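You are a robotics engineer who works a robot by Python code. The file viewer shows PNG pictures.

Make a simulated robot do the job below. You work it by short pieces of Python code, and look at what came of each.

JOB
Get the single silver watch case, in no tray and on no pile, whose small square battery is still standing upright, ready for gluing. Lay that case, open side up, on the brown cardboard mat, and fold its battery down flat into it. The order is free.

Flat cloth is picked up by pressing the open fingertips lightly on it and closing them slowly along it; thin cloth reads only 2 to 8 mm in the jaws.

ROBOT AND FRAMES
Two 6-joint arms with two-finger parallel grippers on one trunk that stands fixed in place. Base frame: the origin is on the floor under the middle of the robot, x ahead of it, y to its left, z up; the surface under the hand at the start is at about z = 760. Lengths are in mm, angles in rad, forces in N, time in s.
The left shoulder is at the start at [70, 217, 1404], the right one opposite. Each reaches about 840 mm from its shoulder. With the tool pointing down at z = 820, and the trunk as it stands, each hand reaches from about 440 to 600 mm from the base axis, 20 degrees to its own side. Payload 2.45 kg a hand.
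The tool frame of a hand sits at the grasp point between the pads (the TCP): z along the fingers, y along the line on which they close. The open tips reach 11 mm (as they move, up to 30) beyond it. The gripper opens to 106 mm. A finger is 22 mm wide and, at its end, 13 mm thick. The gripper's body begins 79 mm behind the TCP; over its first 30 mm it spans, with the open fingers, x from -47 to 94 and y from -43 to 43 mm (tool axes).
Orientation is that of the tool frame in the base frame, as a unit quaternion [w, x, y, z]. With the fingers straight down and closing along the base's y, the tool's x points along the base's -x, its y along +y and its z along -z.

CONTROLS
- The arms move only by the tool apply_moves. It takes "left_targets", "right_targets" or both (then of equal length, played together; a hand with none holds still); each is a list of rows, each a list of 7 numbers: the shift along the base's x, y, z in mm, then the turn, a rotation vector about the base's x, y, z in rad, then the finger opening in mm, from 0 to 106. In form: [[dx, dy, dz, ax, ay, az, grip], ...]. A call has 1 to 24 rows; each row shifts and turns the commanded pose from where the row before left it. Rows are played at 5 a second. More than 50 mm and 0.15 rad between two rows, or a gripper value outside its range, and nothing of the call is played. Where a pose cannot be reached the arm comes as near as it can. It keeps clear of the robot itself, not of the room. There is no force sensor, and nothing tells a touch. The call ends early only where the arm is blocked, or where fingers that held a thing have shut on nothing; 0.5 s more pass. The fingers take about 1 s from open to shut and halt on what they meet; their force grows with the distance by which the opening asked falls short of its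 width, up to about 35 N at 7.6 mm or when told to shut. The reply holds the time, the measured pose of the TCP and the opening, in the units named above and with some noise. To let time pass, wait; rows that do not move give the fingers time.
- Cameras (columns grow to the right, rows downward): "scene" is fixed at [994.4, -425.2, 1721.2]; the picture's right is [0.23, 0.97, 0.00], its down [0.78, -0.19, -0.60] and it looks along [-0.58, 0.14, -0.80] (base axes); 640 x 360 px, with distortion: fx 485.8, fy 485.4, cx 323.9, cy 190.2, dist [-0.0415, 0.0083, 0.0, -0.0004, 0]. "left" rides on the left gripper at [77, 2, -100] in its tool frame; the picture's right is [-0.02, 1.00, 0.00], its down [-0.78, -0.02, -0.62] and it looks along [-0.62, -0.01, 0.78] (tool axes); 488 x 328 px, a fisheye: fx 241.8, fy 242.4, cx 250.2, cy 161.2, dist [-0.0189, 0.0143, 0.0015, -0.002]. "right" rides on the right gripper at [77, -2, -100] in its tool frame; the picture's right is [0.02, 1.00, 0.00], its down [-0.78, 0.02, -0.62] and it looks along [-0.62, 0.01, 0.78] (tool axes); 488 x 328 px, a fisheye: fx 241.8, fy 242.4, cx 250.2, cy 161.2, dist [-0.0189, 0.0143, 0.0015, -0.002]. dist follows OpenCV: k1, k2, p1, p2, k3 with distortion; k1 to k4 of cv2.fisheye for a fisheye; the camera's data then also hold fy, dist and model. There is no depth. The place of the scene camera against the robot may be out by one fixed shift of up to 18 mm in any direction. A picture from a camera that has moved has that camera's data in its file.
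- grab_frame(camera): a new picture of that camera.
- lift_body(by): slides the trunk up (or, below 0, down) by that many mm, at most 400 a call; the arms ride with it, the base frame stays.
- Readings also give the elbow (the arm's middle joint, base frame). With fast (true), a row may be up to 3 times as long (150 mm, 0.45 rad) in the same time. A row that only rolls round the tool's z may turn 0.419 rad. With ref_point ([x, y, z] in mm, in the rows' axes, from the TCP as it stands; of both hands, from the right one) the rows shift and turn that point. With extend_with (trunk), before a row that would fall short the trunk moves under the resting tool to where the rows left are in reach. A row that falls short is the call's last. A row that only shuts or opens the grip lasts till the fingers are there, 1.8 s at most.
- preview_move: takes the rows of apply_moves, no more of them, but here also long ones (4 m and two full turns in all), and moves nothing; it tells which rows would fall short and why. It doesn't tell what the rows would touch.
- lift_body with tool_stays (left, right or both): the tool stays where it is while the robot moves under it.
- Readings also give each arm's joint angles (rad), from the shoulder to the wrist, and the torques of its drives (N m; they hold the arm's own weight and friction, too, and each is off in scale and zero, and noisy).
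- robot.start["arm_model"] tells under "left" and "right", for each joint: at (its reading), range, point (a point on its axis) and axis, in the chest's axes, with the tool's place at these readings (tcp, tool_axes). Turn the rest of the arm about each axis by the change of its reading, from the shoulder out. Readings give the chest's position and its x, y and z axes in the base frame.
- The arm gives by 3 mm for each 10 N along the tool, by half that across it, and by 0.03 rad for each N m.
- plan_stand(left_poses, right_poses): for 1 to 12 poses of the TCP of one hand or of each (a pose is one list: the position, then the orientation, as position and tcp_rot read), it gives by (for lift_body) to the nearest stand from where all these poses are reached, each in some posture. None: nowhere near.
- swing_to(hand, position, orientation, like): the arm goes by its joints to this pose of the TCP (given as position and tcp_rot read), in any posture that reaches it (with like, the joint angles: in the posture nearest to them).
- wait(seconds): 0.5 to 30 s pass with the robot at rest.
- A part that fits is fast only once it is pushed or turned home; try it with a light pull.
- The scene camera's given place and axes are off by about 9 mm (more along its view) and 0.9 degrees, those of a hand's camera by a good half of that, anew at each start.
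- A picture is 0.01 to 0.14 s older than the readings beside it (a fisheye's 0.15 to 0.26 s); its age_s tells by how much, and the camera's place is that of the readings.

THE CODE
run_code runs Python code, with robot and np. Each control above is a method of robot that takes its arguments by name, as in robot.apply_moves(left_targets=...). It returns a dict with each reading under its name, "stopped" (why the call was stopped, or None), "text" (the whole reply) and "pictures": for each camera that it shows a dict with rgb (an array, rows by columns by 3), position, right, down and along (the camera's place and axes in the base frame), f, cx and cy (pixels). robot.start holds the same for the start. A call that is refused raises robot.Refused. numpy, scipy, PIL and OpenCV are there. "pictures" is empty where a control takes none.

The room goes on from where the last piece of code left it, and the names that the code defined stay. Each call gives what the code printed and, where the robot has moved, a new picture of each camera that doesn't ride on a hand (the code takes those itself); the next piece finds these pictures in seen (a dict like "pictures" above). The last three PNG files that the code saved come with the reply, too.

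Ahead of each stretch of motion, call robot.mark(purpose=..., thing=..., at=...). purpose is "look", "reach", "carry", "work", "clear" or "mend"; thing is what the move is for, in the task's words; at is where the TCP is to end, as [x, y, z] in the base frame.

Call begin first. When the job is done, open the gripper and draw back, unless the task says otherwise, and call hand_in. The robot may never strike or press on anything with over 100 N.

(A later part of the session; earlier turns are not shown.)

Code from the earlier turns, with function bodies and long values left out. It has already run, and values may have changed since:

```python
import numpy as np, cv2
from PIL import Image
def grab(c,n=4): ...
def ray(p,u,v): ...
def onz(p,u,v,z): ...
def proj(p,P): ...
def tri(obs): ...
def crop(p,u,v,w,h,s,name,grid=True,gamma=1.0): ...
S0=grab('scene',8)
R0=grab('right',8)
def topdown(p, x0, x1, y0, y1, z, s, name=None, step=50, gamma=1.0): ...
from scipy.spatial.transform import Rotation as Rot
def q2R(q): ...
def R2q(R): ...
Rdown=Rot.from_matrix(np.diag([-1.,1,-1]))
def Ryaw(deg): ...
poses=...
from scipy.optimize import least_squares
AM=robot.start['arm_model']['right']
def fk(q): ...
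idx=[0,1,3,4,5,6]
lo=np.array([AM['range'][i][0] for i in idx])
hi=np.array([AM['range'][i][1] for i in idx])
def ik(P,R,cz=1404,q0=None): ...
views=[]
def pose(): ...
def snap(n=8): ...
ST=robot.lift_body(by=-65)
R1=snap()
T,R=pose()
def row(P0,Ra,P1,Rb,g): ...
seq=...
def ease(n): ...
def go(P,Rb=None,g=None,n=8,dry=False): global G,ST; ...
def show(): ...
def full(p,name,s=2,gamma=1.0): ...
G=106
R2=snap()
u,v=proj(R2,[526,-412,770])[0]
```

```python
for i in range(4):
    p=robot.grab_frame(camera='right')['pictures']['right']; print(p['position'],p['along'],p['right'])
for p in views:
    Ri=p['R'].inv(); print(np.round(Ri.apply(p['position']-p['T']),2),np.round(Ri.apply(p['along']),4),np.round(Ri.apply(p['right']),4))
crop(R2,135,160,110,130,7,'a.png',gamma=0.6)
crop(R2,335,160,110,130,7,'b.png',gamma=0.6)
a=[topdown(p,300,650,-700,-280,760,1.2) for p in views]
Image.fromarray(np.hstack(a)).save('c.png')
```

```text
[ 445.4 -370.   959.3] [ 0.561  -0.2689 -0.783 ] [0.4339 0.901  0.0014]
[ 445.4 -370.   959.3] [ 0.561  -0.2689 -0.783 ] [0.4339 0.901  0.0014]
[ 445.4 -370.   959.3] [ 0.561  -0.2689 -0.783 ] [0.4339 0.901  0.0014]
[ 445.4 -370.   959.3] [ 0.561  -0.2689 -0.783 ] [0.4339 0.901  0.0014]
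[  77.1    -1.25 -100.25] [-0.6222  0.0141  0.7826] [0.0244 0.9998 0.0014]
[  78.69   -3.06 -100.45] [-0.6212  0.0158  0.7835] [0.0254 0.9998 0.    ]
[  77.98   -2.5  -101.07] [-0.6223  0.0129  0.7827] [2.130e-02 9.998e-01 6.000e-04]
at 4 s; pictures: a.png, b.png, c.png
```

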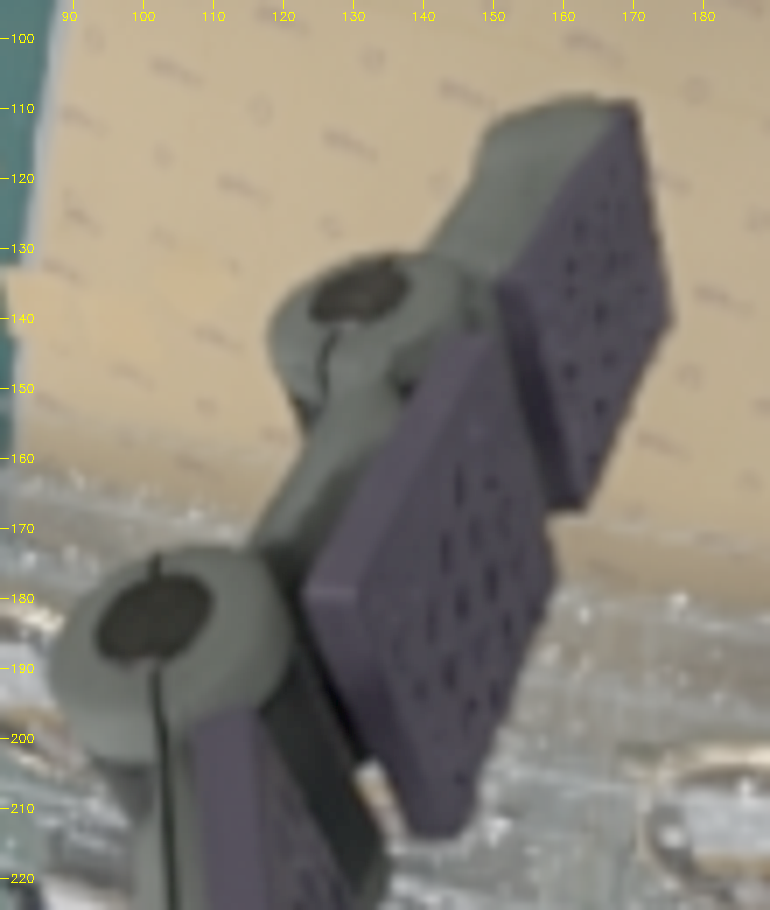

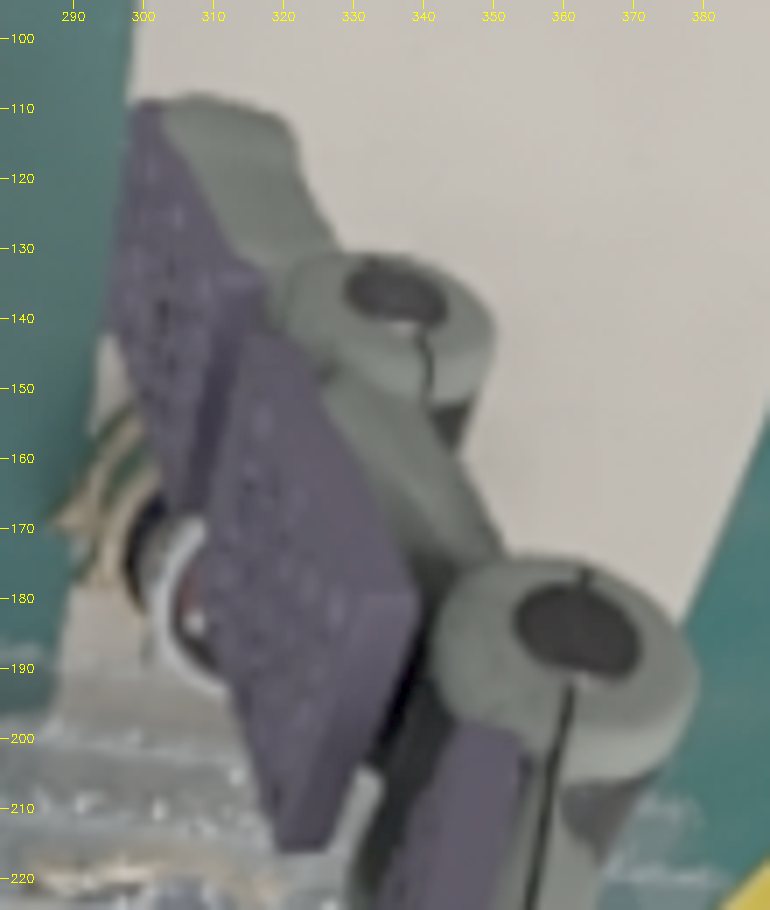

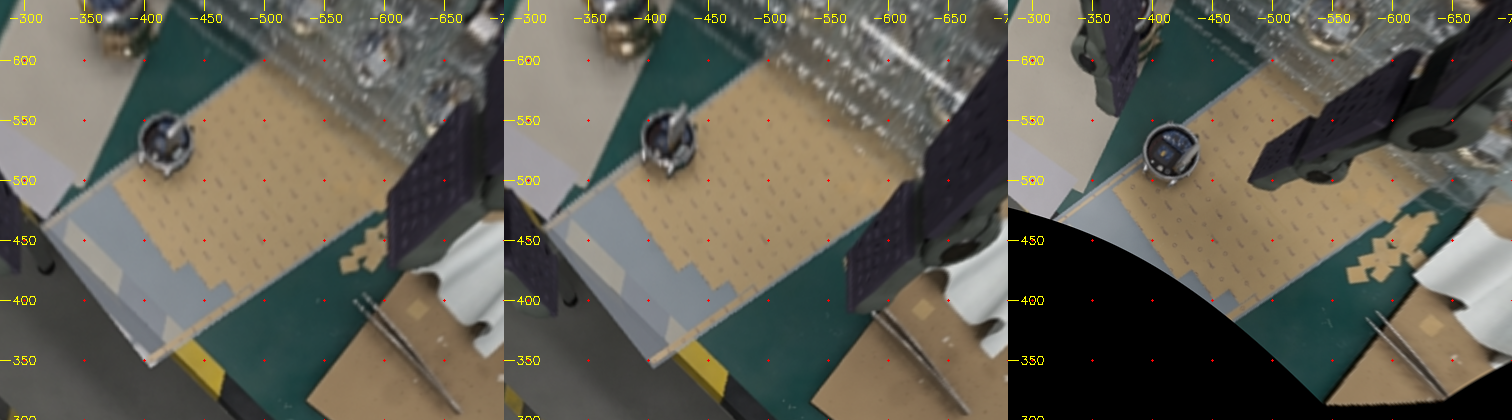

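```python
def camR(p):
    M=np.stack([p['right'],p['down'],p['along']],1); U,_,Vt=np.linalg.svd(M); return U@Vt
C0=np.array([77.3,-2.0,-100.3])
def nominal():
    return Rot.from_matrix([v['R'].inv().as_matrix()@camR(v) for v in views]).mean().as_matrix()
RC0=nominal()
def toolpose(p):
    Rt=camR(p)@RC0.T; return p['position']-Rt@C0,Rt
def corr(p,x,tool=False):
    T,Rt=(np.zeros(3),np.eye(3)) if tool else toolpose(p)
    Rc=Rt@Rot.from_rotvec(x[3:6]).as_matrix()@RC0
    q=dict(p);q['position']=T+Rt@(C0+x[:3]);q['right'],q['down'],q['along']=Rc.T;return q
def rect(p,x0,x1,y0,y1,z,s):
    xs=np.arange(x1,x0,-1/s); ys=np.arange(y1,y0,-1/s)
    X,Y=np.meshgrid(xs,ys,indexing='ij')
    uv=proj(p,np.stack([X.ravel(),Y.ravel(),np.full(X.size,z)],1)).reshape(X.shape+(2,)).astype(np.float32)
    return cv2.remap(p['rgb'],uv[...,0],uv[...,1],cv2.INTER_CUBIC),uv
def match(pa,pb,pts,z,h=14,sr=14,s=2):
    out=[]
    for x,y in pts:
        A,uva=rect(pa,x-h,x+h,y-h,y+h,z,s);B,uvb=rect(pb,x-h-sr,x+h+sr,y-h-sr,y+h+sr,z,s)
        H,W=pa['rgb'].shape[:2]
        if uva.min()<1 or uva[...,0].max()>W-2 or uva[...,1].max()>H-2: continue
        f=lambda I:(lambda g:cv2.GaussianBlur(g,(0,0),1.5)-cv2.GaussianBlur(g,(0,0),10))(I.astype(np.float32))
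        m=cv2.matchTemplate(f(B),f(A),cv2.TM_CCOEFF_NORMED);_,mx,_,(c,r)=cv2.minMaxLoc(m)
        if mx<0.7 or min(c,r)<1 or c>=m.shape[1]-1 or r>=m.shape[0]-1: continue
        dc=.5*(m[r,c-1]-m[r,c+1])/(m[r,c-1]-2*m[r,c]+m[r,c+1]);dr=.5*(m[r-1,c]-m[r+1,c])/(m[r-1,c]-2*m[r,c]+m[r+1,c])
        dx=sr-(r+dr)/s;dy=sr-(c+dc)/s
        out.append((proj(pa,[x,y,z])[0],proj(pb,[x+dx,y+dy,z])[0],(x,y,round(float(dx),1),round(float(dy),1),round(mx,2))))
    return out
pts=[(497,-376),(497,-345),(428,-430),(412,-460),(430,-572),(392,-628),(317,-537),(470,-320),(470,-450),(500,-480),(470,-510),(520,-520),(540,-470),(450,-480),(435,-590),(365,-650),(335,-698),(275,-622),(270,-662),(360,-430),(325,-465),(420,-380),(450,-345),(280,-525),(550,-255)]
M=[]
for i,j in [(0,1),(0,2),(1,2)]:
    o=match(views[i],views[j],pts,760); print(i,j,[k[2] for k in o]); M+=[(i,j,a,b) for a,b,_ in o]
fing=[(106,[((11,-1),(135,122)),((-11,-1),(143.7,154)),((11,1),(334.3,122)),((-11,1),(326.5,154))]),
      (72.2,[((11,-1),(170.3,108.7)),((-11,-1),(176.2,140.5)),((11,1),(298.3,108.7)),((-11,1),(294.3,140.5))])]
def resid(x,wf=1.0):
    cs=[corr(v,x) for v in views];r=[]
    for i,j,a,b in M:
        r+=list((onz(cs[i],*a,x[6])-onz(cs[j],*b,x[6]))[:2]/0.7)
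    ct=corr(views[0],x,True)
    for k,(o,ob) in enumerate(fing):
        for (fx,sy),uv in ob: r+=list(wf*(proj(ct,[fx,sy*o/2,x[7+k]])[0]-uv)/0.7)
    r.append((x[7]-11)/0.5)
    return np.r_[r,x[:3]/5,x[3:6]/0.01]
for wf in [0.001,1.0]:
    s=least_squares(resid,np.r_[np.zeros(6),760,11,22],loss='soft_l1',args=(wf,),x_scale=[1,1,1,.003,.003,.003,1,1,1])
    print(np.round(s.x,4),np.median(abs(s.fun)),np.round(np.sqrt(np.diag(np.linalg.inv(s.jac.T@s.jac))),3)); print(np.round(s.fun[-23:],1))
X=s.x
```

```text
0 1 [(497, -376, -0.2, 1.3, 0.91), (497, -345, -0.2, 1.3, 0.97), (428, -430, -0.3, 0.6, 0.89), (412, -460, -0.5, 0.5, 0.89), (392, -628, 0.4, -1.3, 0.87), (317, -537, -0.7, -0.4, 0.98), (470, -320, -0.4, 1.7, 0.94), (470, -450, 0.2, 0.8, 0.92), (500, -480, 0.1, 0.6, 0.95), (470, -510, 0.2, 0.5, 0.89), (520, -520, 0.4, 0.4, 0.93), (540, -470, 0.5, 0.8, 0.87), (450, -480, -0.2, 0.7, 0.9), (365, -650, -0.1, -1.5, 0.87), (335, -698, -0.4, -2.1, 0.97), (275, -622, -0.7, -1.7, 0.78), (270, -662, -1.1, -2.0, 0.98), (360, -430, -0.7, 0.8, 0.93), (325, -465, -1.0, 0.6, 0.96), (420, -380, -0.6, 1.1, 0.9), (280, -525, -1.1, -0.0, 0.97), (550, -255, -1.0, 2.5, 0.96)]
0 2 [(497, -376, -4.3, 6.7, 0.87), (497, -345, -3.8, 6.6, 0.93), (430, -572, -8.6, 0.2, 0.92), (392, -628, -13.1, -4.6, 0.72), (470, -450, -5.9, 4.0, 0.87), (470, -510, -6.6, 2.5, 0.9), (540, -470, -4.7, 3.8, 0.85), (450, -480, -6.6, 3.5, 0.89), (435, -590, -8.5, -0.2, 0.79)]
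1 2 [(497, -376, -4.1, 5.4, 0.87), (497, -345, -4.1, 5.4, 0.93), (392, -628, -13.5, -3.3, 0.78), (470, -450, -5.9, 3.1, 0.88), (470, -510, -6.8, 1.9, 0.92), (540, -470, -5.1, 2.9, 0.83), (450, -480, -6.5, 2.8, 0.87)]
[-6.34060e+00 -3.19590e+00 -4.43000e-02 -2.53000e-02  7.50000e-03
 -6.20000e-03  7.64848e+02  1.10000e+01  2.54823e+01] 0.9023060710599599 [4.54300e+00 3.49200e+00 4.99900e+00 3.00000e-03 4.00000e-03 1.10000e-02
 5.16000e+00 5.00000e-01 3.99676e+02]
[ 0.  -0.   0.  -0.   0.   0.   0.   0.   0.  -0.   0.  -0.   0.   0.
  0.   0.  -0.  -1.3 -0.6 -0.  -2.5  0.8 -0.6]
[-8.070700e+00  7.679400e+00  4.698700e+00 -2.170000e-02 -2.700000e-03
  9.400000e-03  7.588792e+02  1.096190e+01  2.476830e+01] 0.9638039533400291 [0.401 0.334 0.688 0.002 0.002 0.002 0.99  0.501 0.779]
[ 0.2  0.1  0.7  1.1 -0.2 -1.4 -0.2  0.5  0.2  0.1 -0.1  0.6  0.3 -1.1
 -0.1  0.  -0.1 -1.6  1.5  0.9 -2.2 -0.3  0.9]
at 4 s; pictures: none, as the robot has not moved
```

```python
print(np.round(s.fun[:2*len(M)].reshape(-1,2)*0.7,1).tolist())
cs=[corr(v,X) for v in views]
for v in views: print(np.round(toolpose(v)[0],1),v['T'])
a=crop(R0,252,175,50,44,14,None,gamma=.8);b=crop(R1,253,205,50,44,14,None,gamma=.8)
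Image.fromarray(np.hstack([a,b])).save('a.png')
rim=[(216.3,101),(268,101.5),(242,77.8),(243,124.7),(261,85.5),(259.5,119),(223,85.5)]
def fitc(P):
    P=np.array(P)[:,:2];s=least_squares(lambda c:np.linalg.norm(P-c[:2],axis=1)-c[2],np.r_[P.mean(0),20]);return np.round(s.x,1),np.round(s.fun,1)
for z in [765,768,771,774]: print(z,fitc([onz(cs[2],*k,z) for k in rim]))
Image.fromarray(np.vstack([np.hstack([topdown(p,485,565,-445,-370,z,6,step=10,gamma=.8) for p in cs]) for z in [770,788]])).save('b.png')
```

```text
[[0.7, 0.2], [0.6, 0.2], [1.0, 0.8], [1.2, 0.8], [0.7, 1.4], [1.2, 1.2], [0.7, -0.3], [0.7, 0.6], [1.0, 0.6], [0.9, 0.6], [0.9, 0.6], [0.6, 0.4], [1.0, 0.5], [1.1, 1.3], [1.2, 1.3], [1.0, 1.7], [1.4, 1.6], [1.2, 0.5], [1.4, 0.6], [1.1, 0.4], [1.4, 1.0], [0.9, -1.3], [-0.1, -1.3], [-0.2, -0.8], [0.6, 1.0], [3.3, 3.5], [0.3, 0.2], [0.1, 0.6], [-0.5, 0.5], [0.3, 0.0], [0.4, 1.0], [-0.8, -1.4], [-0.4, -1.0], [2.6, 2.1], [-0.5, -0.3], [-0.7, 0.1], [-1.2, 0.1], [-0.7, -0.4]]
[ 334.2 -425.2  966.7] [ 333.9 -425.9  966.7]
[ 333.8 -425.5  902. ] [ 335.3 -424.6  901.9]
[ 515.2 -403.2  859. ] [ 516.1 -402.9  858.2]
765 (array([ 533.2, -407.7,   22.3]), array([-0.1, -0.1,  0.1, -0.1, -0.1,  0.2,  0.1]))
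768 (array([ 532. , -407. ,   21.9]), array([-0.1, -0.1,  0.1, -0.1, -0.1,  0.2,  0.1]))
771 (array([ 530.8, -406.4,   21.6]), array([-0.1, -0.1,  0.1, -0.1, -0.1,  0.2,  0.1]))
774 (array([ 529.5, -405.7,   21.2]), array([-0.1, -0.1,  0.1, -0. , -0.1,  0.2,  0.1]))
at 4 s; pictures: a.png, b.png
```

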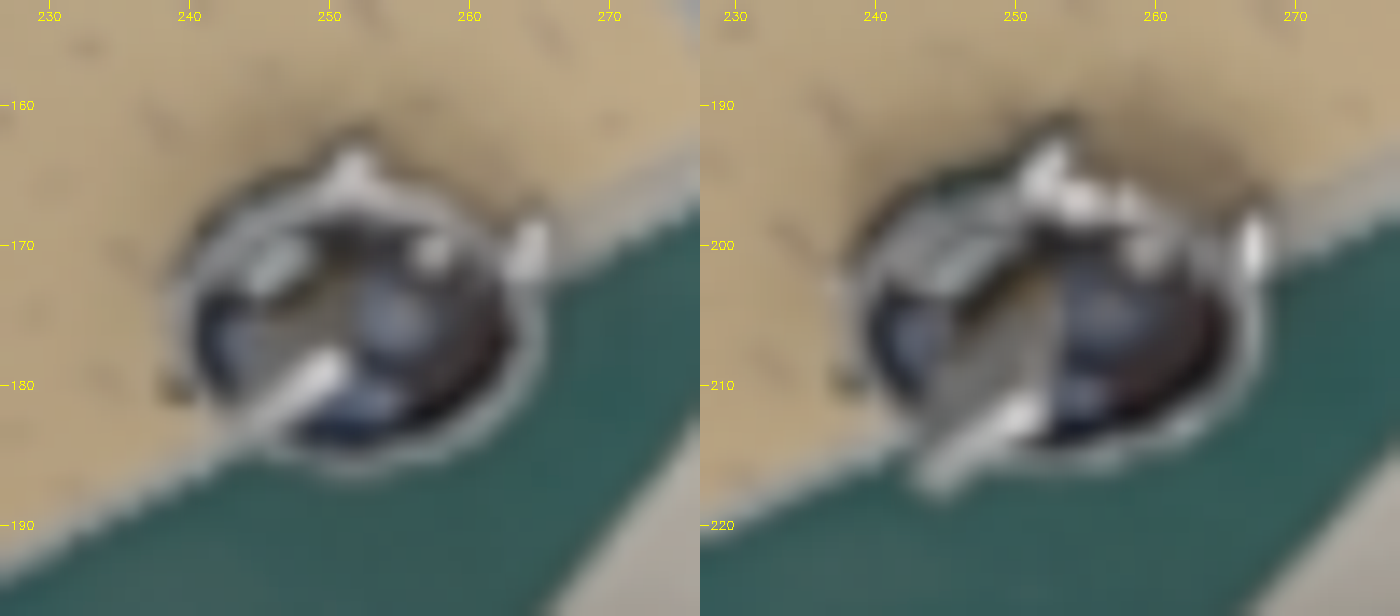

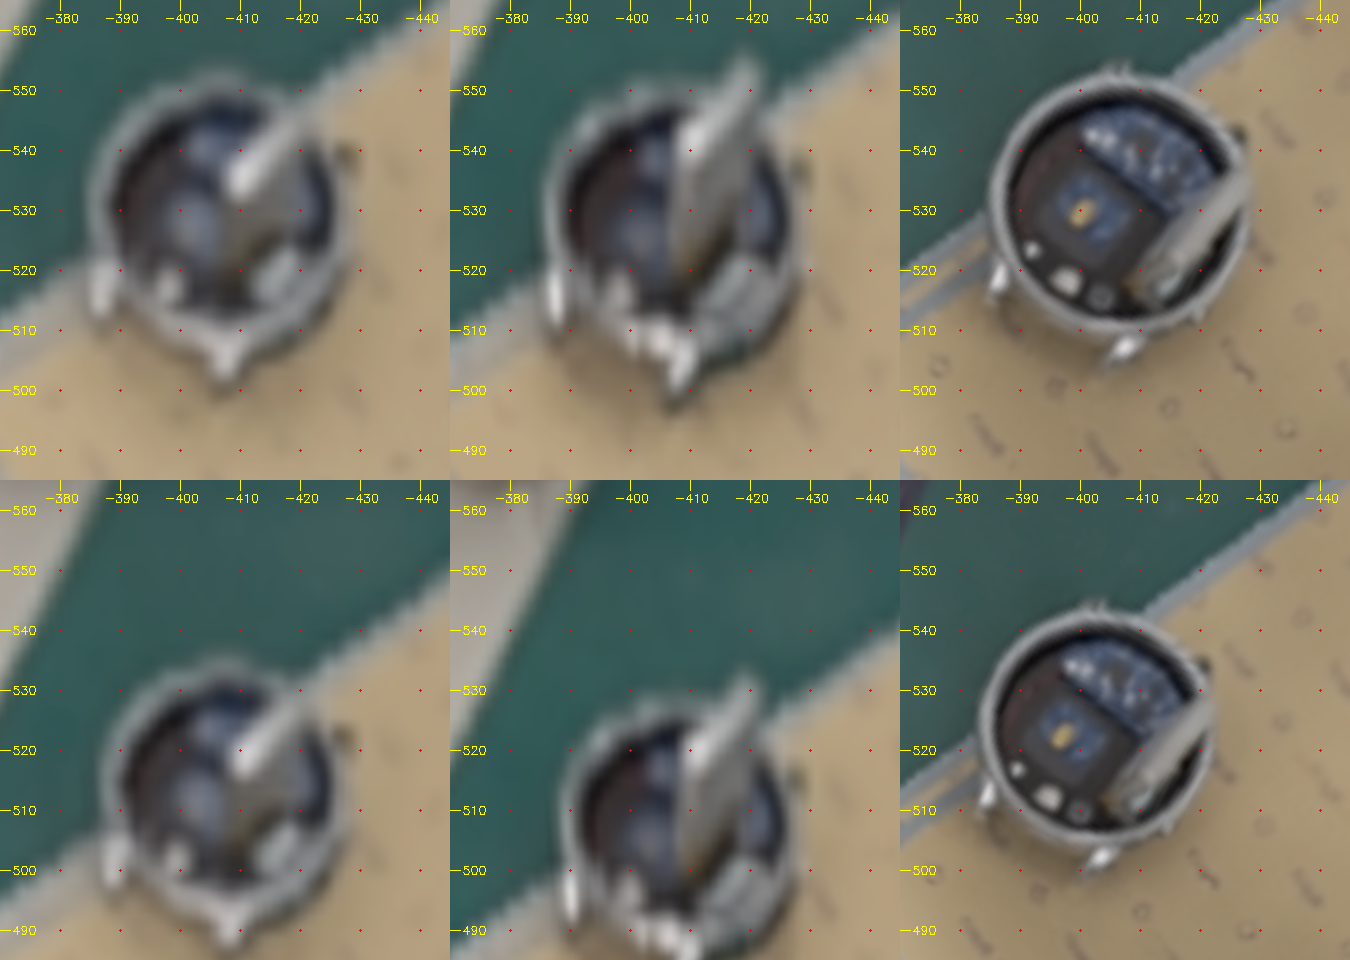

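```python
def pose():
    T,Rt=toolpose(robot.grab_frame(camera='right')['pictures']['right']); return T,Rot.from_matrix(Rt)
def snap(n=8):
    p=grab('right',n); p['T'],p['R']=np.array(ST['right_position']),q2R(ST['right_tcp_rot']); p['open']=ST['right_opening']; views.append(p); return p
def show():
    T,R=pose(); print('t',ST['clock'],'stopped',ST['stopped'],'T',np.round(T,1),ST['right_position'],'ypr',np.round((R*Rdown.inv()).as_euler('ZYX',degrees=True),2),'open',ST['right_opening'],'\n q',ST['right_joint angles'],'tau',ST['right_joint torques'],'chest',ST['chest position'])
go([531.2,-406.6,808],Ryaw(-28),64,n=6)
R3=snap(); full(R3,'a.png')
c3=corr(R3,X)
u,v=proj(c3,[531,-407,770])[0]; crop(R3,u,v+5,160,110,7,'b.png',gamma=0.8)
Image.fromarray(np.vstack([np.hstack([topdown(p,485,565,-445,-370,z,6,step=10,gamma=.8) for p in [cs[1],cs[2],c3]]) for z in [769,790]])).save('c.png')
```

```text
t 6.0 stopped None T [ 530.6 -407.9  806.1] [530.8, -406.7, 805.3] ypr [-28.    -0.04  -0.06] open 63.8 
 q [0.487, 0.368, 0.0, 0.874, 0.326, -1.396, 0.25] tau [16.75, 4.12, 0.63, 6.42, 0.1, 0.05, 0.07] chest [4.1, -1.0, 1338.6]
at 6 s; pictures: scene, a.png, b.png, c.png
```

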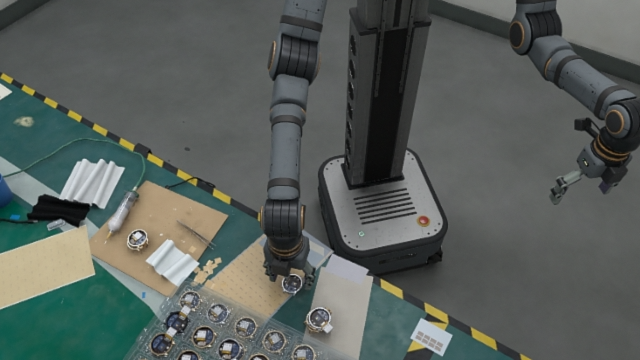

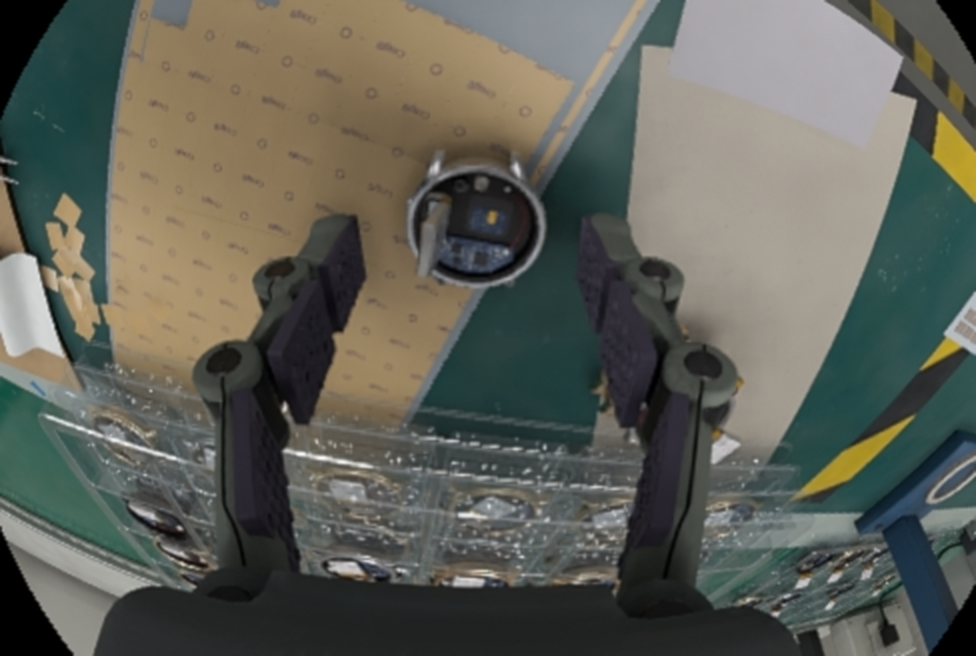

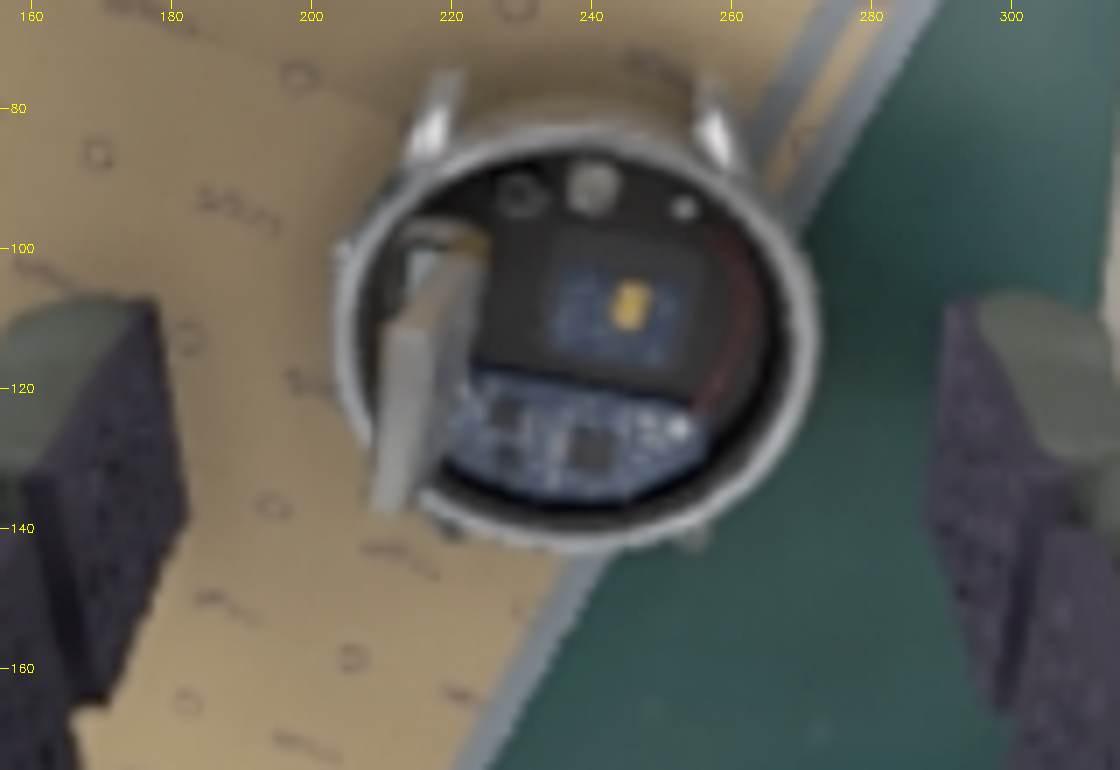

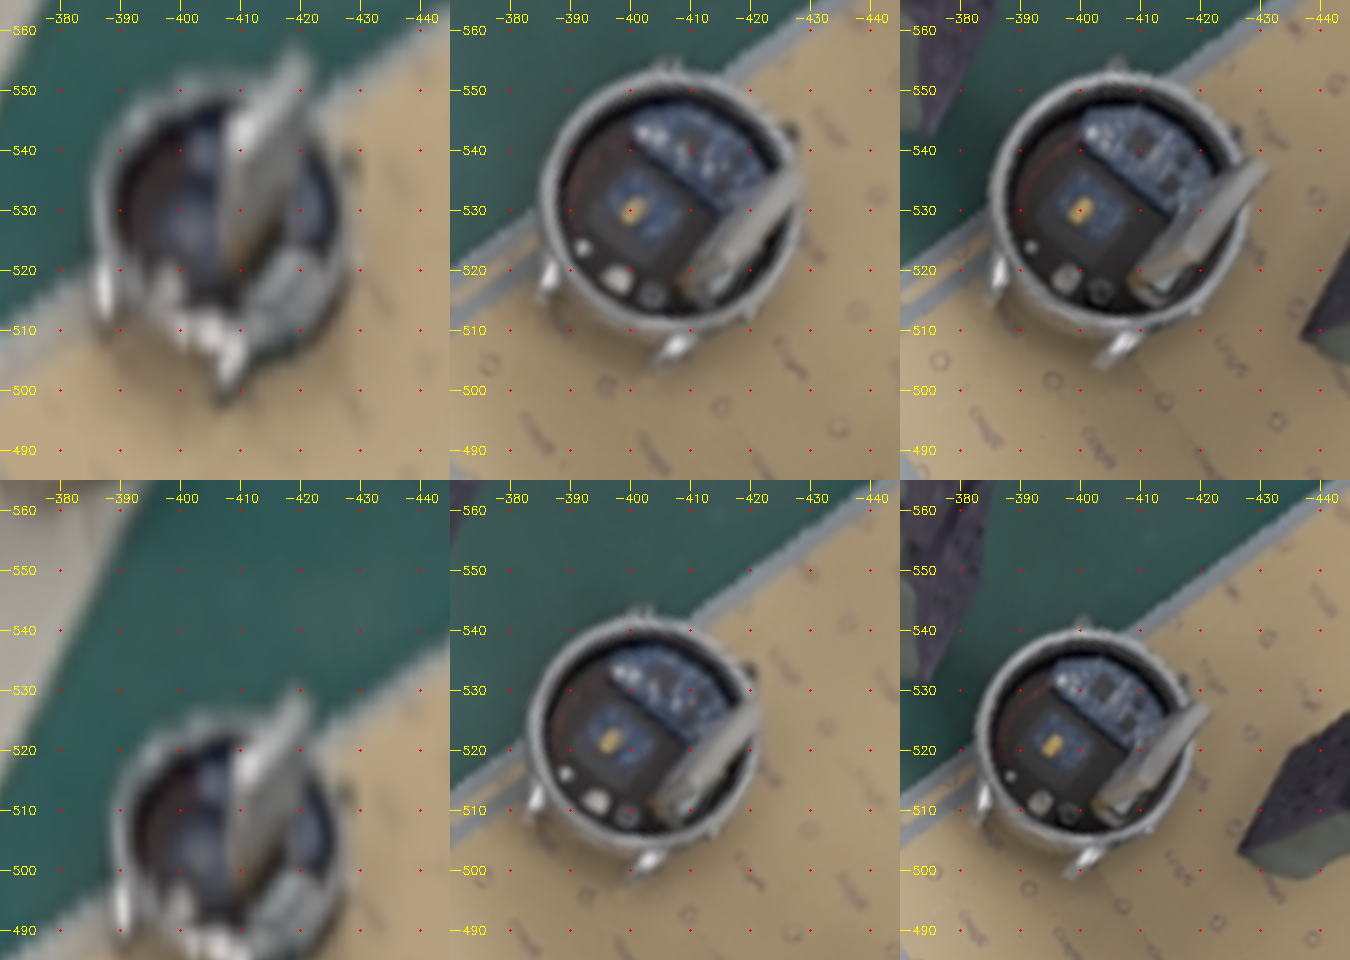

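```python
pts2=[(x,y) for x in range(430,570,22) for y in range(-540,-420,22)]+[(497,-365),(497,-335),(470,-400),(450,-410),(430,-565),(560,-250)]
o=match(corr(views[3],X),corr(views[2],X),pts2,759,h=12,sr=4); print([k[2] for k in o])
M+=[(3,2,a,b) for a,b,k in o if k[4]>0.8]
fing.append((63.8,[((11,-1),(177.8,107.3)),((-11,-1),(182.8,138.5)),((11,1),(291,107.3)),((-11,1),(287.5,138.7))]))
def resid(x,wf=1.0):
    nf=len(fing)
    cs=[corr(v,x) for v in views];r=[]
    e=x[7+nf:].reshape(-1,3)
    for c,d in zip(cs,e): c['position']=c['position']+d
    for i,j,a,b in M:
        r+=list((onz(cs[i],*a,x[6])-onz(cs[j],*b,x[6]))[:2]/0.4)
    ct=corr(views[0],x,True)
    for k,(o,ob) in enumerate(fing):
        for (fx,sy),uv in ob: r+=list(wf*(proj(ct,[fx,sy*o/2,x[7+k]])[0]-uv)/0.7)
    r.append((x[7]-11)/0.5)
    return np.r_[r,x[:3]/5,x[3:6]/0.01,e.ravel()/0.5]
s=least_squares(resid,np.r_[X,26,np.zeros(3*len(views))],loss='soft_l1',x_scale='jac')
print(np.round(s.x,4),np.median(abs(s.fun)),np.round(np.sqrt(np.diag(np.linalg.inv(s.jac.T@s.jac))),3))
X2=s.x
c3=corr(R3,X2)
rim3=[(203,111),(272.7,113),(238,81.8),(238,143.3),(262,91),(262,135),(213,91)]
for z in [767,769,771]: print(z,fitc([onz(c3,*k,z) for k in rim3]),fitc([onz(corr(R2,X2),*k,z) for k in rim])[0])
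```

```text
[(430, -540, -1.4, -2.3, 0.97), (430, -518, -0.5, -3.5, 0.92), (430, -496, -2.1, -1.6, 0.99), (430, -474, -2.1, -1.4, 0.84), (452, -540, -2.0, -1.6, 0.98), (452, -518, -2.0, -1.9, 0.94), (452, -496, -1.3, -1.7, 0.92), (452, -474, -1.4, -1.5, 0.93), (452, -452, -1.4, -1.0, 0.95), (474, -540, -1.3, -2.2, 0.81), (474, -518, -1.1, -1.8, 0.92), (474, -496, -1.1, -1.6, 0.95), (474, -474, -1.2, -1.4, 0.93), (474, -452, -1.0, -0.9, 0.93), (474, -430, -1.0, -0.4, 0.8), (496, -430, -0.6, -0.5, 0.79), (518, -430, -0.1, -0.0, 0.88), (540, -430, 0.2, 0.8, 0.88), (562, -430, -0.6, 0.5, 0.95), (497, -365, -0.6, 0.2, 0.94), (430, -565, -1.7, -2.5, 0.98), (560, -250, -0.3, 2.6, 0.82)]
[-7.986800e+00  7.231600e+00  4.838100e+00 -2.270000e-02 -3.600000e-03
  5.100000e-03  7.589111e+02  1.096400e+01  2.475200e+01  2.628660e+01
 -4.461000e-01 -3.903000e-01  5.152000e-01  1.087700e+00  1.568000e-01
 -3.640000e-01  3.866000e-01 -1.233000e-01 -1.901600e+00 -8.227000e-01
  3.342000e-01  7.679000e-01] 0.44493108566783235 [0.455 0.358 0.695 0.002 0.003 0.003 1.486 0.501 0.774 0.836 0.683 0.426
 0.583 0.674 0.39  0.505 0.59  0.379 0.79  0.656 0.428 0.886]
767 (array([ 532.5, -407. ,   21.8]), array([ 0. ,  0.1,  0.1, -0.1, -0.1,  0. , -0. ])) [ 532.5 -407.2   22. ]
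769 (array([ 531.6, -406.5,   21.5]), array([ 0. ,  0.1,  0.1, -0.1, -0.1,  0. , -0. ])) [ 531.7 -406.8   21.8]
771 (array([ 530.7, -405.9,   21.2]), array([ 0. ,  0.1,  0.1, -0.1, -0.1,  0. , -0. ])) [ 530.9 -406.3   21.6]
at 6 s; pictures: none, as the robot has not moved
```

```python
def rel(d,w=(0,0,0),g=None,n=4):
    g=G if g is None else g
    return [list(map(float,np.r_[np.array(d,float)*k,np.array(w,float)*k,g])) for k in np.diff(ease(n))]
def play(rows):
    global ST,G
    ST=robot.apply_moves(right_targets=rows);G=rows[-1][6];show()
play(rel([0.9,0.7,-14.5],g=58,n=3)+[[0,0,0,0,0,0,36]])
R4=snap(); full(R4,'a.png')
crop(R4,236,125,160,110,7,'b.png',gamma=0.7)
```

```text
t 8.1 stopped None T [ 531.4 -408.2  790.9] [531.8, -408.1, 791.8] ypr [-28.01   0.27  -0.19] open 43.2 
 q [0.522, 0.354, 0.0, 0.78, 0.312, -1.342, 0.23] tau [17.11, 3.33, 0.7, 6.05, -0.02, 0.04, 0.04] chest [3.8, -0.8, 1338.6]
at 8 s; pictures: scene, a.png, b.png
```

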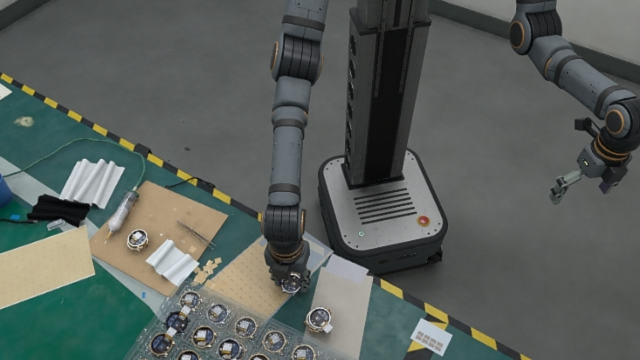

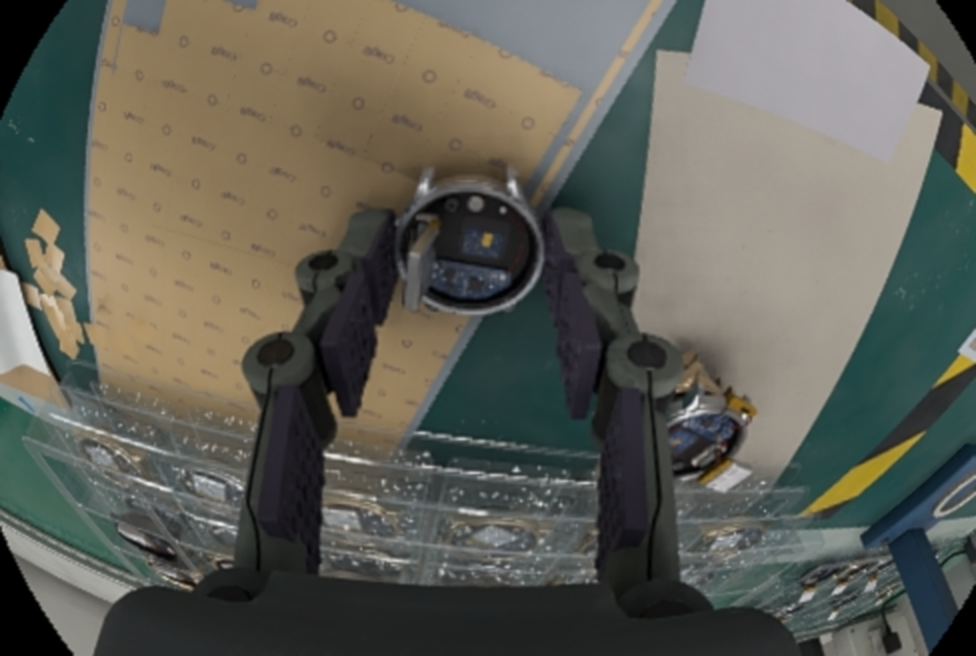

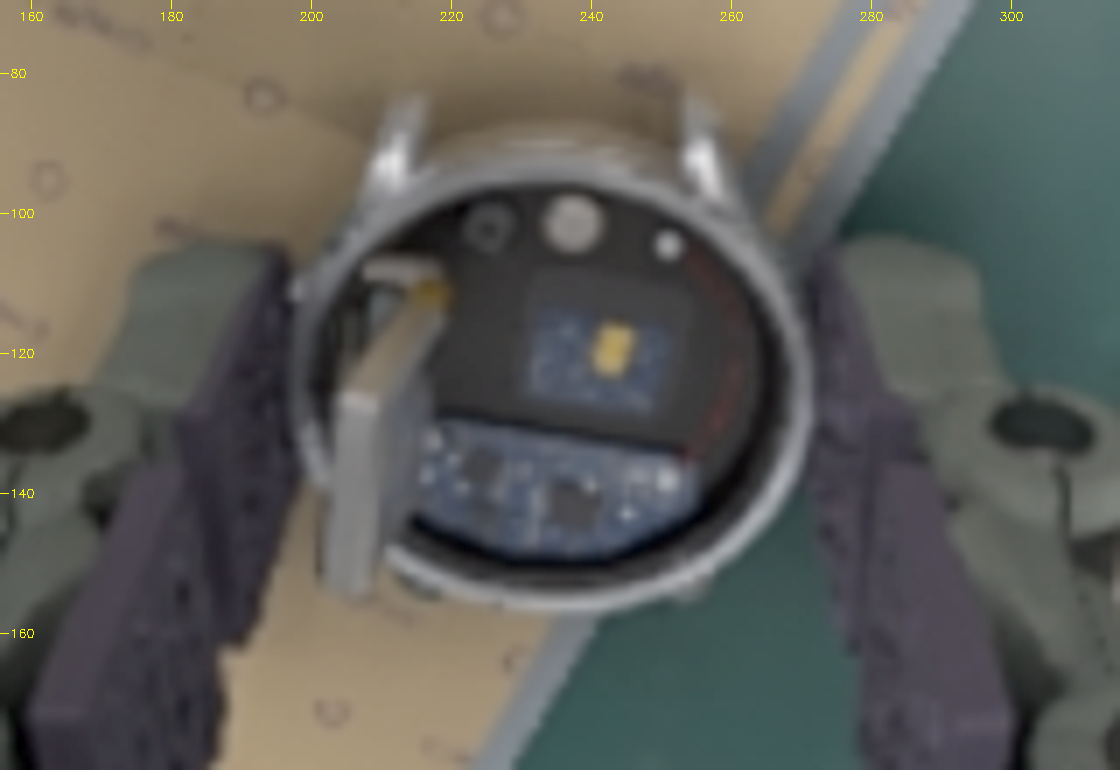

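```python
a=topdown(corr(R0,X2),170,470,-860,-500,760,2,step=25)
# scene map, shifted by the mat corner
d=onz(corr(R1,X2),147.5,61.7,760)-onz(S0,228,215,760); print(d)
Ss=dict(S0);Ss['position']=S0['position']+d
b=topdown(Ss,170,470,-860,-500,760,2,step=25)
Image.fromarray(np.hstack([a,b])).save('a.png')
c4=corr(R4,X2);c2=corr(R2,X2);c1=corr(R1,X2)
print('near top',tri([(c4,206.8,125.7),(c3,213.7,111.3),(c1,251.5,211)]))
print('far top',tri([(c4,205,154.5),(c3,210.7,137.8),(c2,223.5,116.5),(c1,243.5,217.3)]))
print('gold near',tri([(c4,217,110),(c3,222.7,98.3),(c2,231.5,89),(c1,252.5,200.5)]))
print('chip',tri([(c4,243.2,119.5),(c3,245.7,108),(c2,248,97.5)]))
for yaw in [-28,-40,-55,-70]:
    print(yaw,[ik(np.array([265,-700,z]),Ryaw(yaw),1338.6) for z in [790,850]])
```

```text
[  5.02040407 -22.39958248   0.        ]
near top (array([ 512.96295524, -409.96640335,  792.73977581]), [np.float64(1.1755819286082005), np.float64(0.5252594535478081), np.float64(1.1298849047500241)])
far top (array([ 526.22882573, -419.96837101,  792.47810325]), [np.float64(0.9110442278176014), np.float64(0.3364732590935534), np.float64(0.3229929141485651), np.float64(0.4914476258514649)])
gold near (array([ 516.17165007, -408.47913331,  771.45945123]), [np.float64(1.8260833540495445), np.float64(0.6190446524945901), np.float64(0.11724841097171988), np.float64(1.7977104941033641)])
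chip (array([ 527.609695  , -399.52578385,  773.92337537]), [np.float64(0.7647238638059266), np.float64(0.6278193761993969), np.float64(0.2883392458064844)])
-28 [(array([ 0.16,  0.93,  0.44,  1.11, -1.09, -0.47]), np.float64(0.0)), (array([-0.25,  1.15,  0.86,  1.41, -1.11, -0.23]), np.float64(0.0))]
-40 [(array([ 0.16,  0.93,  0.44,  1.11, -1.09, -0.26]), np.float64(0.0)), (array([-0.25,  1.15,  0.86,  1.41, -1.11, -0.02]), np.float64(0.0))]
-55 [(array([ 0.16,  0.93,  0.44,  1.11, -1.09, -0.  ]), np.float64(0.0)), (array([-0.25,  1.15,  0.86,  1.41, -1.11,  0.24]), np.float64(0.0))]
-70 [(array([ 0.16,  0.93,  0.44,  1.11, -1.09,  0.26]), np.float64(0.0)), (array([-0.25,  1.15,  0.86,  1.41, -1.11,  0.5 ]), np.float64(0.0))]
at 8 s; pictures: a.png
```

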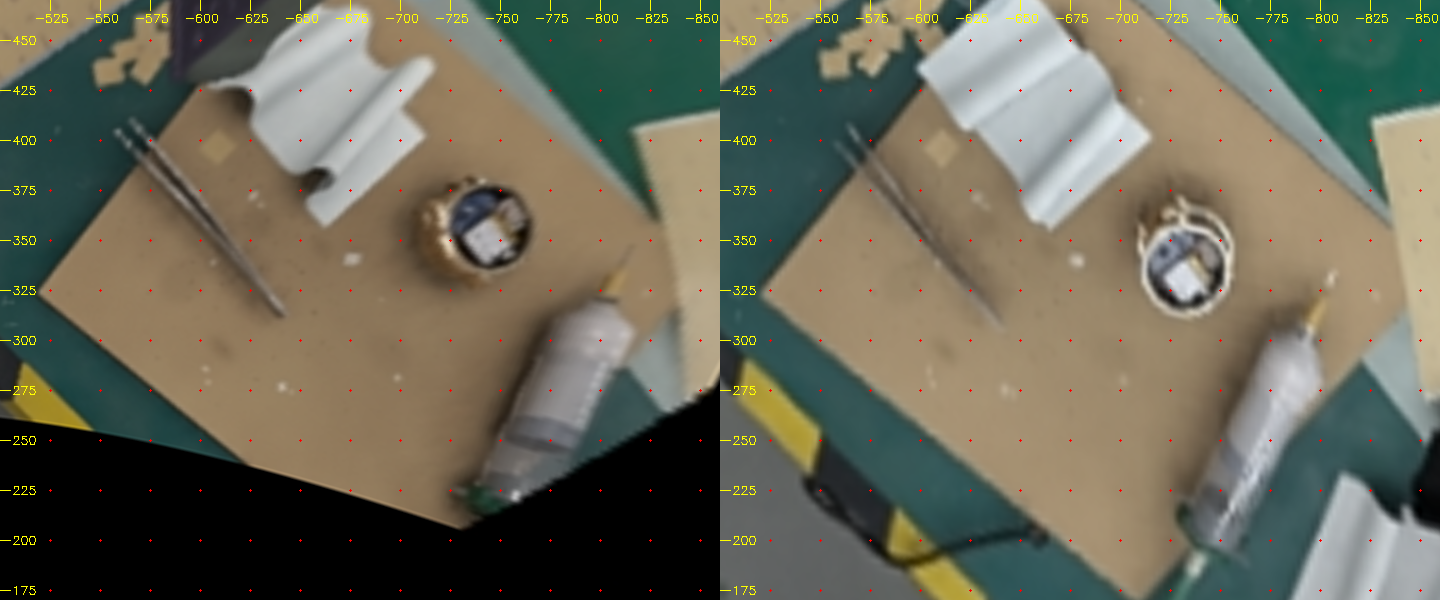

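```python
def bez(Ps,n):
    Ps=np.array(Ps,float); from math import comb
    k=len(Ps)-1; s=np.linspace(0,1,n+1); s=0.5*s+0.5*ease(n)
    return np.array([sum(comb(k,i)*t**i*(1-t)**(k-i)*Ps[i] for i in range(k+1)) for t in s])
T,R=pose(); E=np.array([265,-672,803.])
path=bez([T,T+[0,0,55],T+[0,0,55],E+[0,0,45],E+[0,0,45],E],17)
dy=np.diff(ease(17))*np.radians(10)
rows=[list(map(float,np.r_[d,0,0,w,36])) for d,w in zip(np.diff(path,axis=0),dy)]
print(np.round(np.linalg.norm(np.diff(path,axis=0),axis=1),1),np.round(path[:,2]))
if np.linalg.norm(np.diff(path,axis=0),axis=1).max()>48:
    path=bez([T,T+[0,0,55],T+[0,0,55],E+[0,0,45],E+[0,0,45],E],20)
    rows=[list(map(float,np.r_[d,0,0,w,36])) for d,w in zip(np.diff(path,axis=0),np.diff(ease(20))*np.radians(10))]
pv=robot.preview_move(right_targets=rows)['text'];print(pv)
if 'every row' in pv:
    robot.mark(purpose='carry',thing='silver watch case to the brown cardboard mat',at=[265,-672,792])
    play(rows)
    R5=snap(); full(R5,'a.png'); crop(R5,236,125,160,110,7,'b.png',gamma=0.7)
```

```text
[ 8.7  9.3 10.2 13.7 21.4 31.8 42.3 50.1 52.9 50.  42.2 31.6 21.  12.8
  8.7  7.7  7.1] [791. 800. 809. 818. 826. 833. 838. 841. 843. 844. 843. 841. 837. 832.
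 825. 818. 810. 803.]
every row is in reach
t 12.9 stopped None T [ 265.5 -671.3  802.8] [265.4, -671.0, 802.9] ypr [-17.92   0.08  -0.43] open 43.2 
 q [-0.237, 1.044, 0.0, 0.897, 1.288, -1.056, -0.349] tau [5.09, 12.02, 0.67, -0.15, 0.02, -0.1, 0.01] chest [1.7, -2.4, 1339.2]
at 13 s; pictures: scene, a.png, b.png
```

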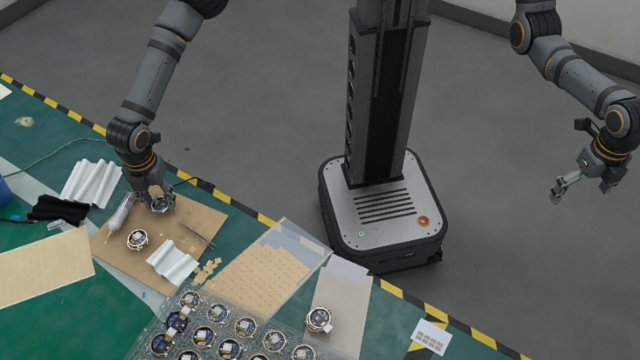

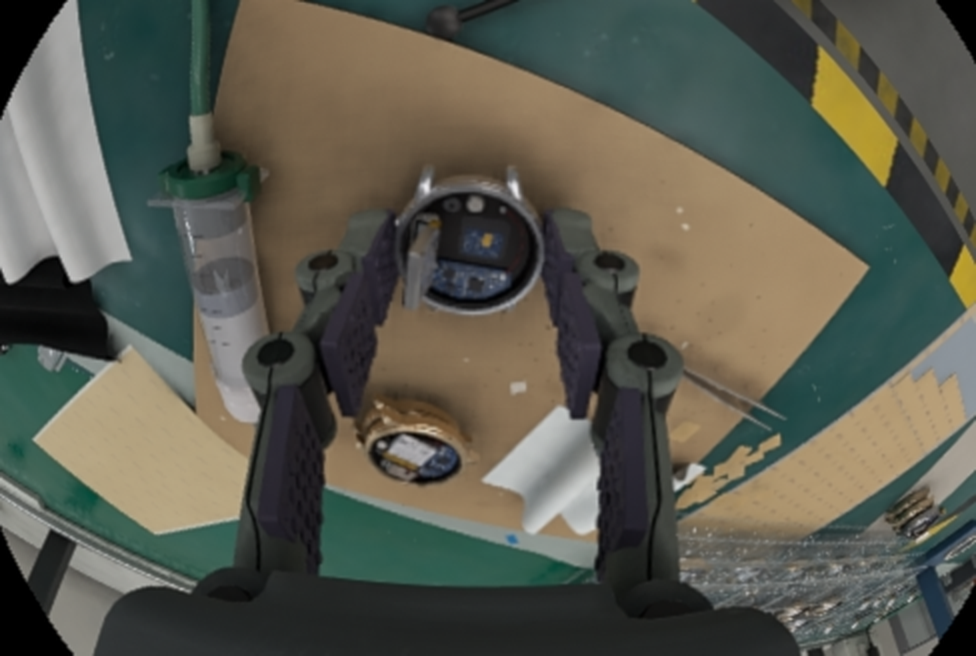

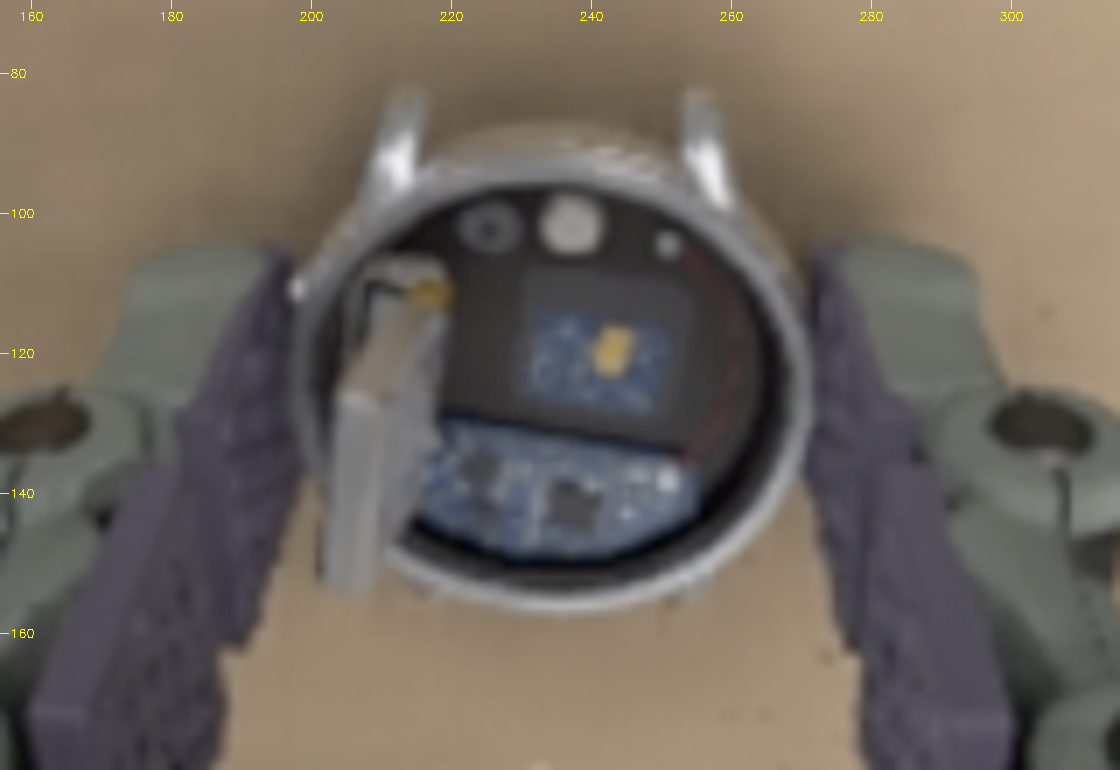

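```python
c5=corr(R5,X2)
for k in [0,1]:
    ck=corr(views[k],X2)
    o=match(ck,c5,[(324,-522),(282,-603),(340,-676),(397,-608),(433,-555),(432,-418),(417,-448),(355,-420)],760,h=12,sr=10)
    for a,b,i in o: print(k,i,np.round(tri([(ck,*a),(c5,*b)])[0],1),round(tri([(ck,*a),(c5,*b)])[1][0],1))
ct=corr(R4,X2,True)
def ony(p,u,v,y):
    d=ray(p,u,v); return p['position']+d*(y-p['position'][1])/d[1]
def onx(p,u,v,x):
    d=ray(p,u,v); return p['position']+d*(x-p['position'][0])/d[0]
print('tips',onx(ct,197,104.5,11),onx(ct,271.5,104.5,11))
rim4=[(196.8,122),(272,124),(235,91.5),(235,157),(261,101),(260,148.5),(207,101.5)]
for z in [17,19,21,23]: print(z,fitc([onz(ct,*k,z) for k in rim4]))
for z in [-3,-1,1]: print(z,[np.round(onz(ct,*k,z),1) for k in [(203.7,125.5),(209.7,126),(202,154),(208,155)]])
for z in [19,21,23]: print(z,[np.round(onz(ct,*k,z),1) for k in [(217,110),(220,112),(218,129.5),(253,134.5)]])
topdown(c5,170,470,-860,-500,760,2.5,'a.png',step=25)
```

```text
0 (324, -522, 2.0, 1.7, 0.97) [ 324.1 -521.7  761.6] 0.4
0 (282, -603, 1.1, -0.9, 0.85) [ 282.5 -603.6  759.8] 0.7
0 (340, -676, 1.6, -1.7, 0.94) [ 340.6 -677.1  760. ] 0.9
0 (433, -555, 0.4, -2.9, 0.94) [ 434.8 -556.6  758.3] 1.0
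0 (432, -418, 2.3, 0.4, 0.75) [ 432.5 -418.4  760.4] 0.8
0 (417, -448, 1.6, -0.3, 0.77) [ 417.6 -448.4  760. ] 0.7
1 (324, -522, 3.4, 2.9, 0.98) [ 324.1 -521.4  762.6] 0.8
1 (282, -603, 2.4, 0.5, 0.9) [ 282.7 -602.6  761.3] 0.9
1 (340, -676, 3.0, -0.8, 0.93) [ 340.4 -675.8  761.3] 1.0
1 (432, -418, 3.3, 1.3, 0.73) [ 432.4 -418.4  760.8] 0.9
1 (417, -448, 2.9, 0.5, 0.77) [ 417.7 -448.4  760.4] 0.9
tips [ 11.         -21.24500638  28.82287022] [11.         21.08729268 28.48244262]
17 (array([ 3. ,  0.4, 20.5]), array([-0. , -0.1,  0. ,  0.1,  0.1, -0. , -0. ]))
19 (array([ 1.8,  0.3, 20.8]), array([-0. , -0.1,  0. ,  0.1,  0.1, -0.1, -0. ]))
21 (array([ 0.6,  0.2, 21.2]), array([-0. , -0.1,  0. ,  0.1,  0.1, -0.1, -0. ]))
23 (array([-0.6,  0.1, 21.6]), array([-0. , -0.1,  0. ,  0.1,  0.1, -0.1, -0. ]))
-3 [array([ 15.5, -12.4,  -3. ]), array([15.2, -9.7, -3. ]), array([ -0.3, -14.7,  -3. ]), array([ -0.9, -11.8,  -3. ])]
-1 [array([ 14.4, -12.8,  -1. ]), array([ 14., -10.,  -1.]), array([ -1.8, -15.1,  -1. ]), array([ -2.4, -12.2,  -1. ])]
1 [array([ 13.2, -13.2,   1. ]), array([ 12.9, -10.4,   1. ]), array([ -3.3, -15.6,   1. ]), array([ -4. , -12.6,   1. ])]
19 [array([12.1, -8.7, 19. ]), array([10.9, -7.2, 19. ]), array([ 0. , -8.8, 19. ]), array([-3.3, 10.7, 19. ])]
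21 [array([11.1, -8.9, 21. ]), array([ 9.9, -7.4, 21. ]), array([-1.2, -9. , 21. ]), array([-4.5, 10.8, 21. ])]
23 [array([10.1, -9.2, 23. ]), array([ 8.9, -7.6, 23. ]), array([-2.4, -9.3, 23. ]), array([-5.8, 10.9, 23. ])]
at 13 s; pictures: a.png
```

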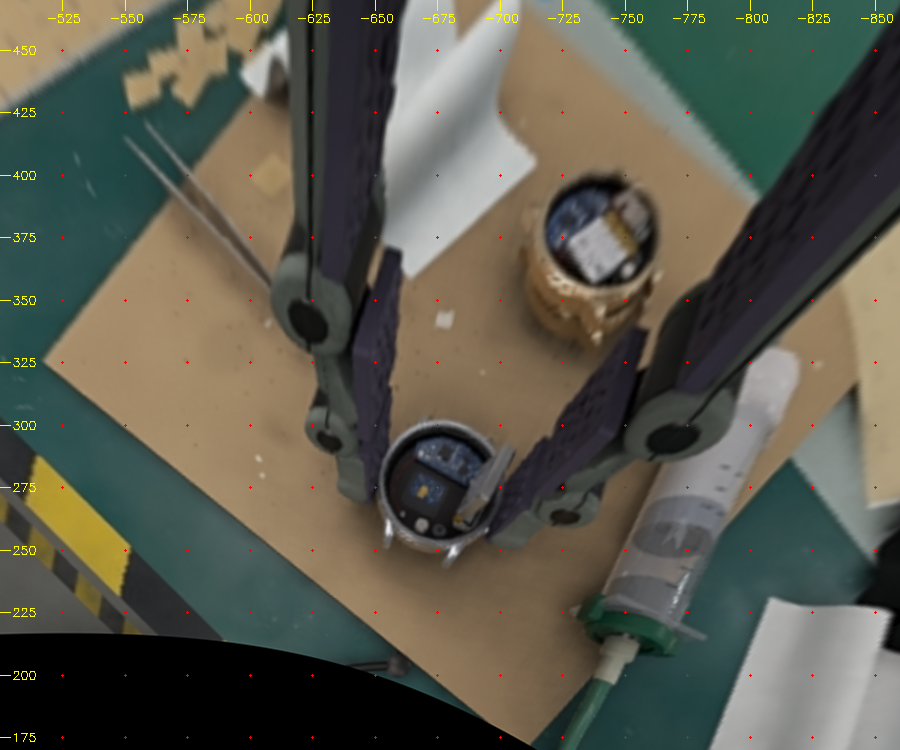

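```python
play(rel([0,0,-11.5],n=4))
R6=snap(); full(R6,'a.png'); crop(R6,236,125,160,110,7,'b.png',gamma=0.7)
c6=corr(R6,X2)
print([k[2] for k in match(c5,c6,[(324,-522),(282,-603),(343,-676),(397,-608),(433,-555),(360,-665)],761,h=12,sr=6)])
```

```text
t 14.0 stopped None T [ 264.3 -670.3  794.4] [265.6, -670.0, 794.9] ypr [-18.05  -0.03  -0.58] open 43.7 
 q [-0.19, 1.009, 0.0, 0.85, 1.248, -1.054, -0.375] tau [4.3, 9.75, 0.65, -0.04, 0.05, 0.13, 0.01] chest [1.9, 0.2, 1338.5]
[(324, -522, -0.8, -0.7, 0.98), (282, -603, -0.6, -0.1, 0.92), (343, -676, -0.4, 0.0, 0.99), (397, -608, -0.5, -0.9, 0.85), (433, -555, -1.2, -0.5, 0.98)]
at 14 s; pictures: scene, a.png, b.png
```

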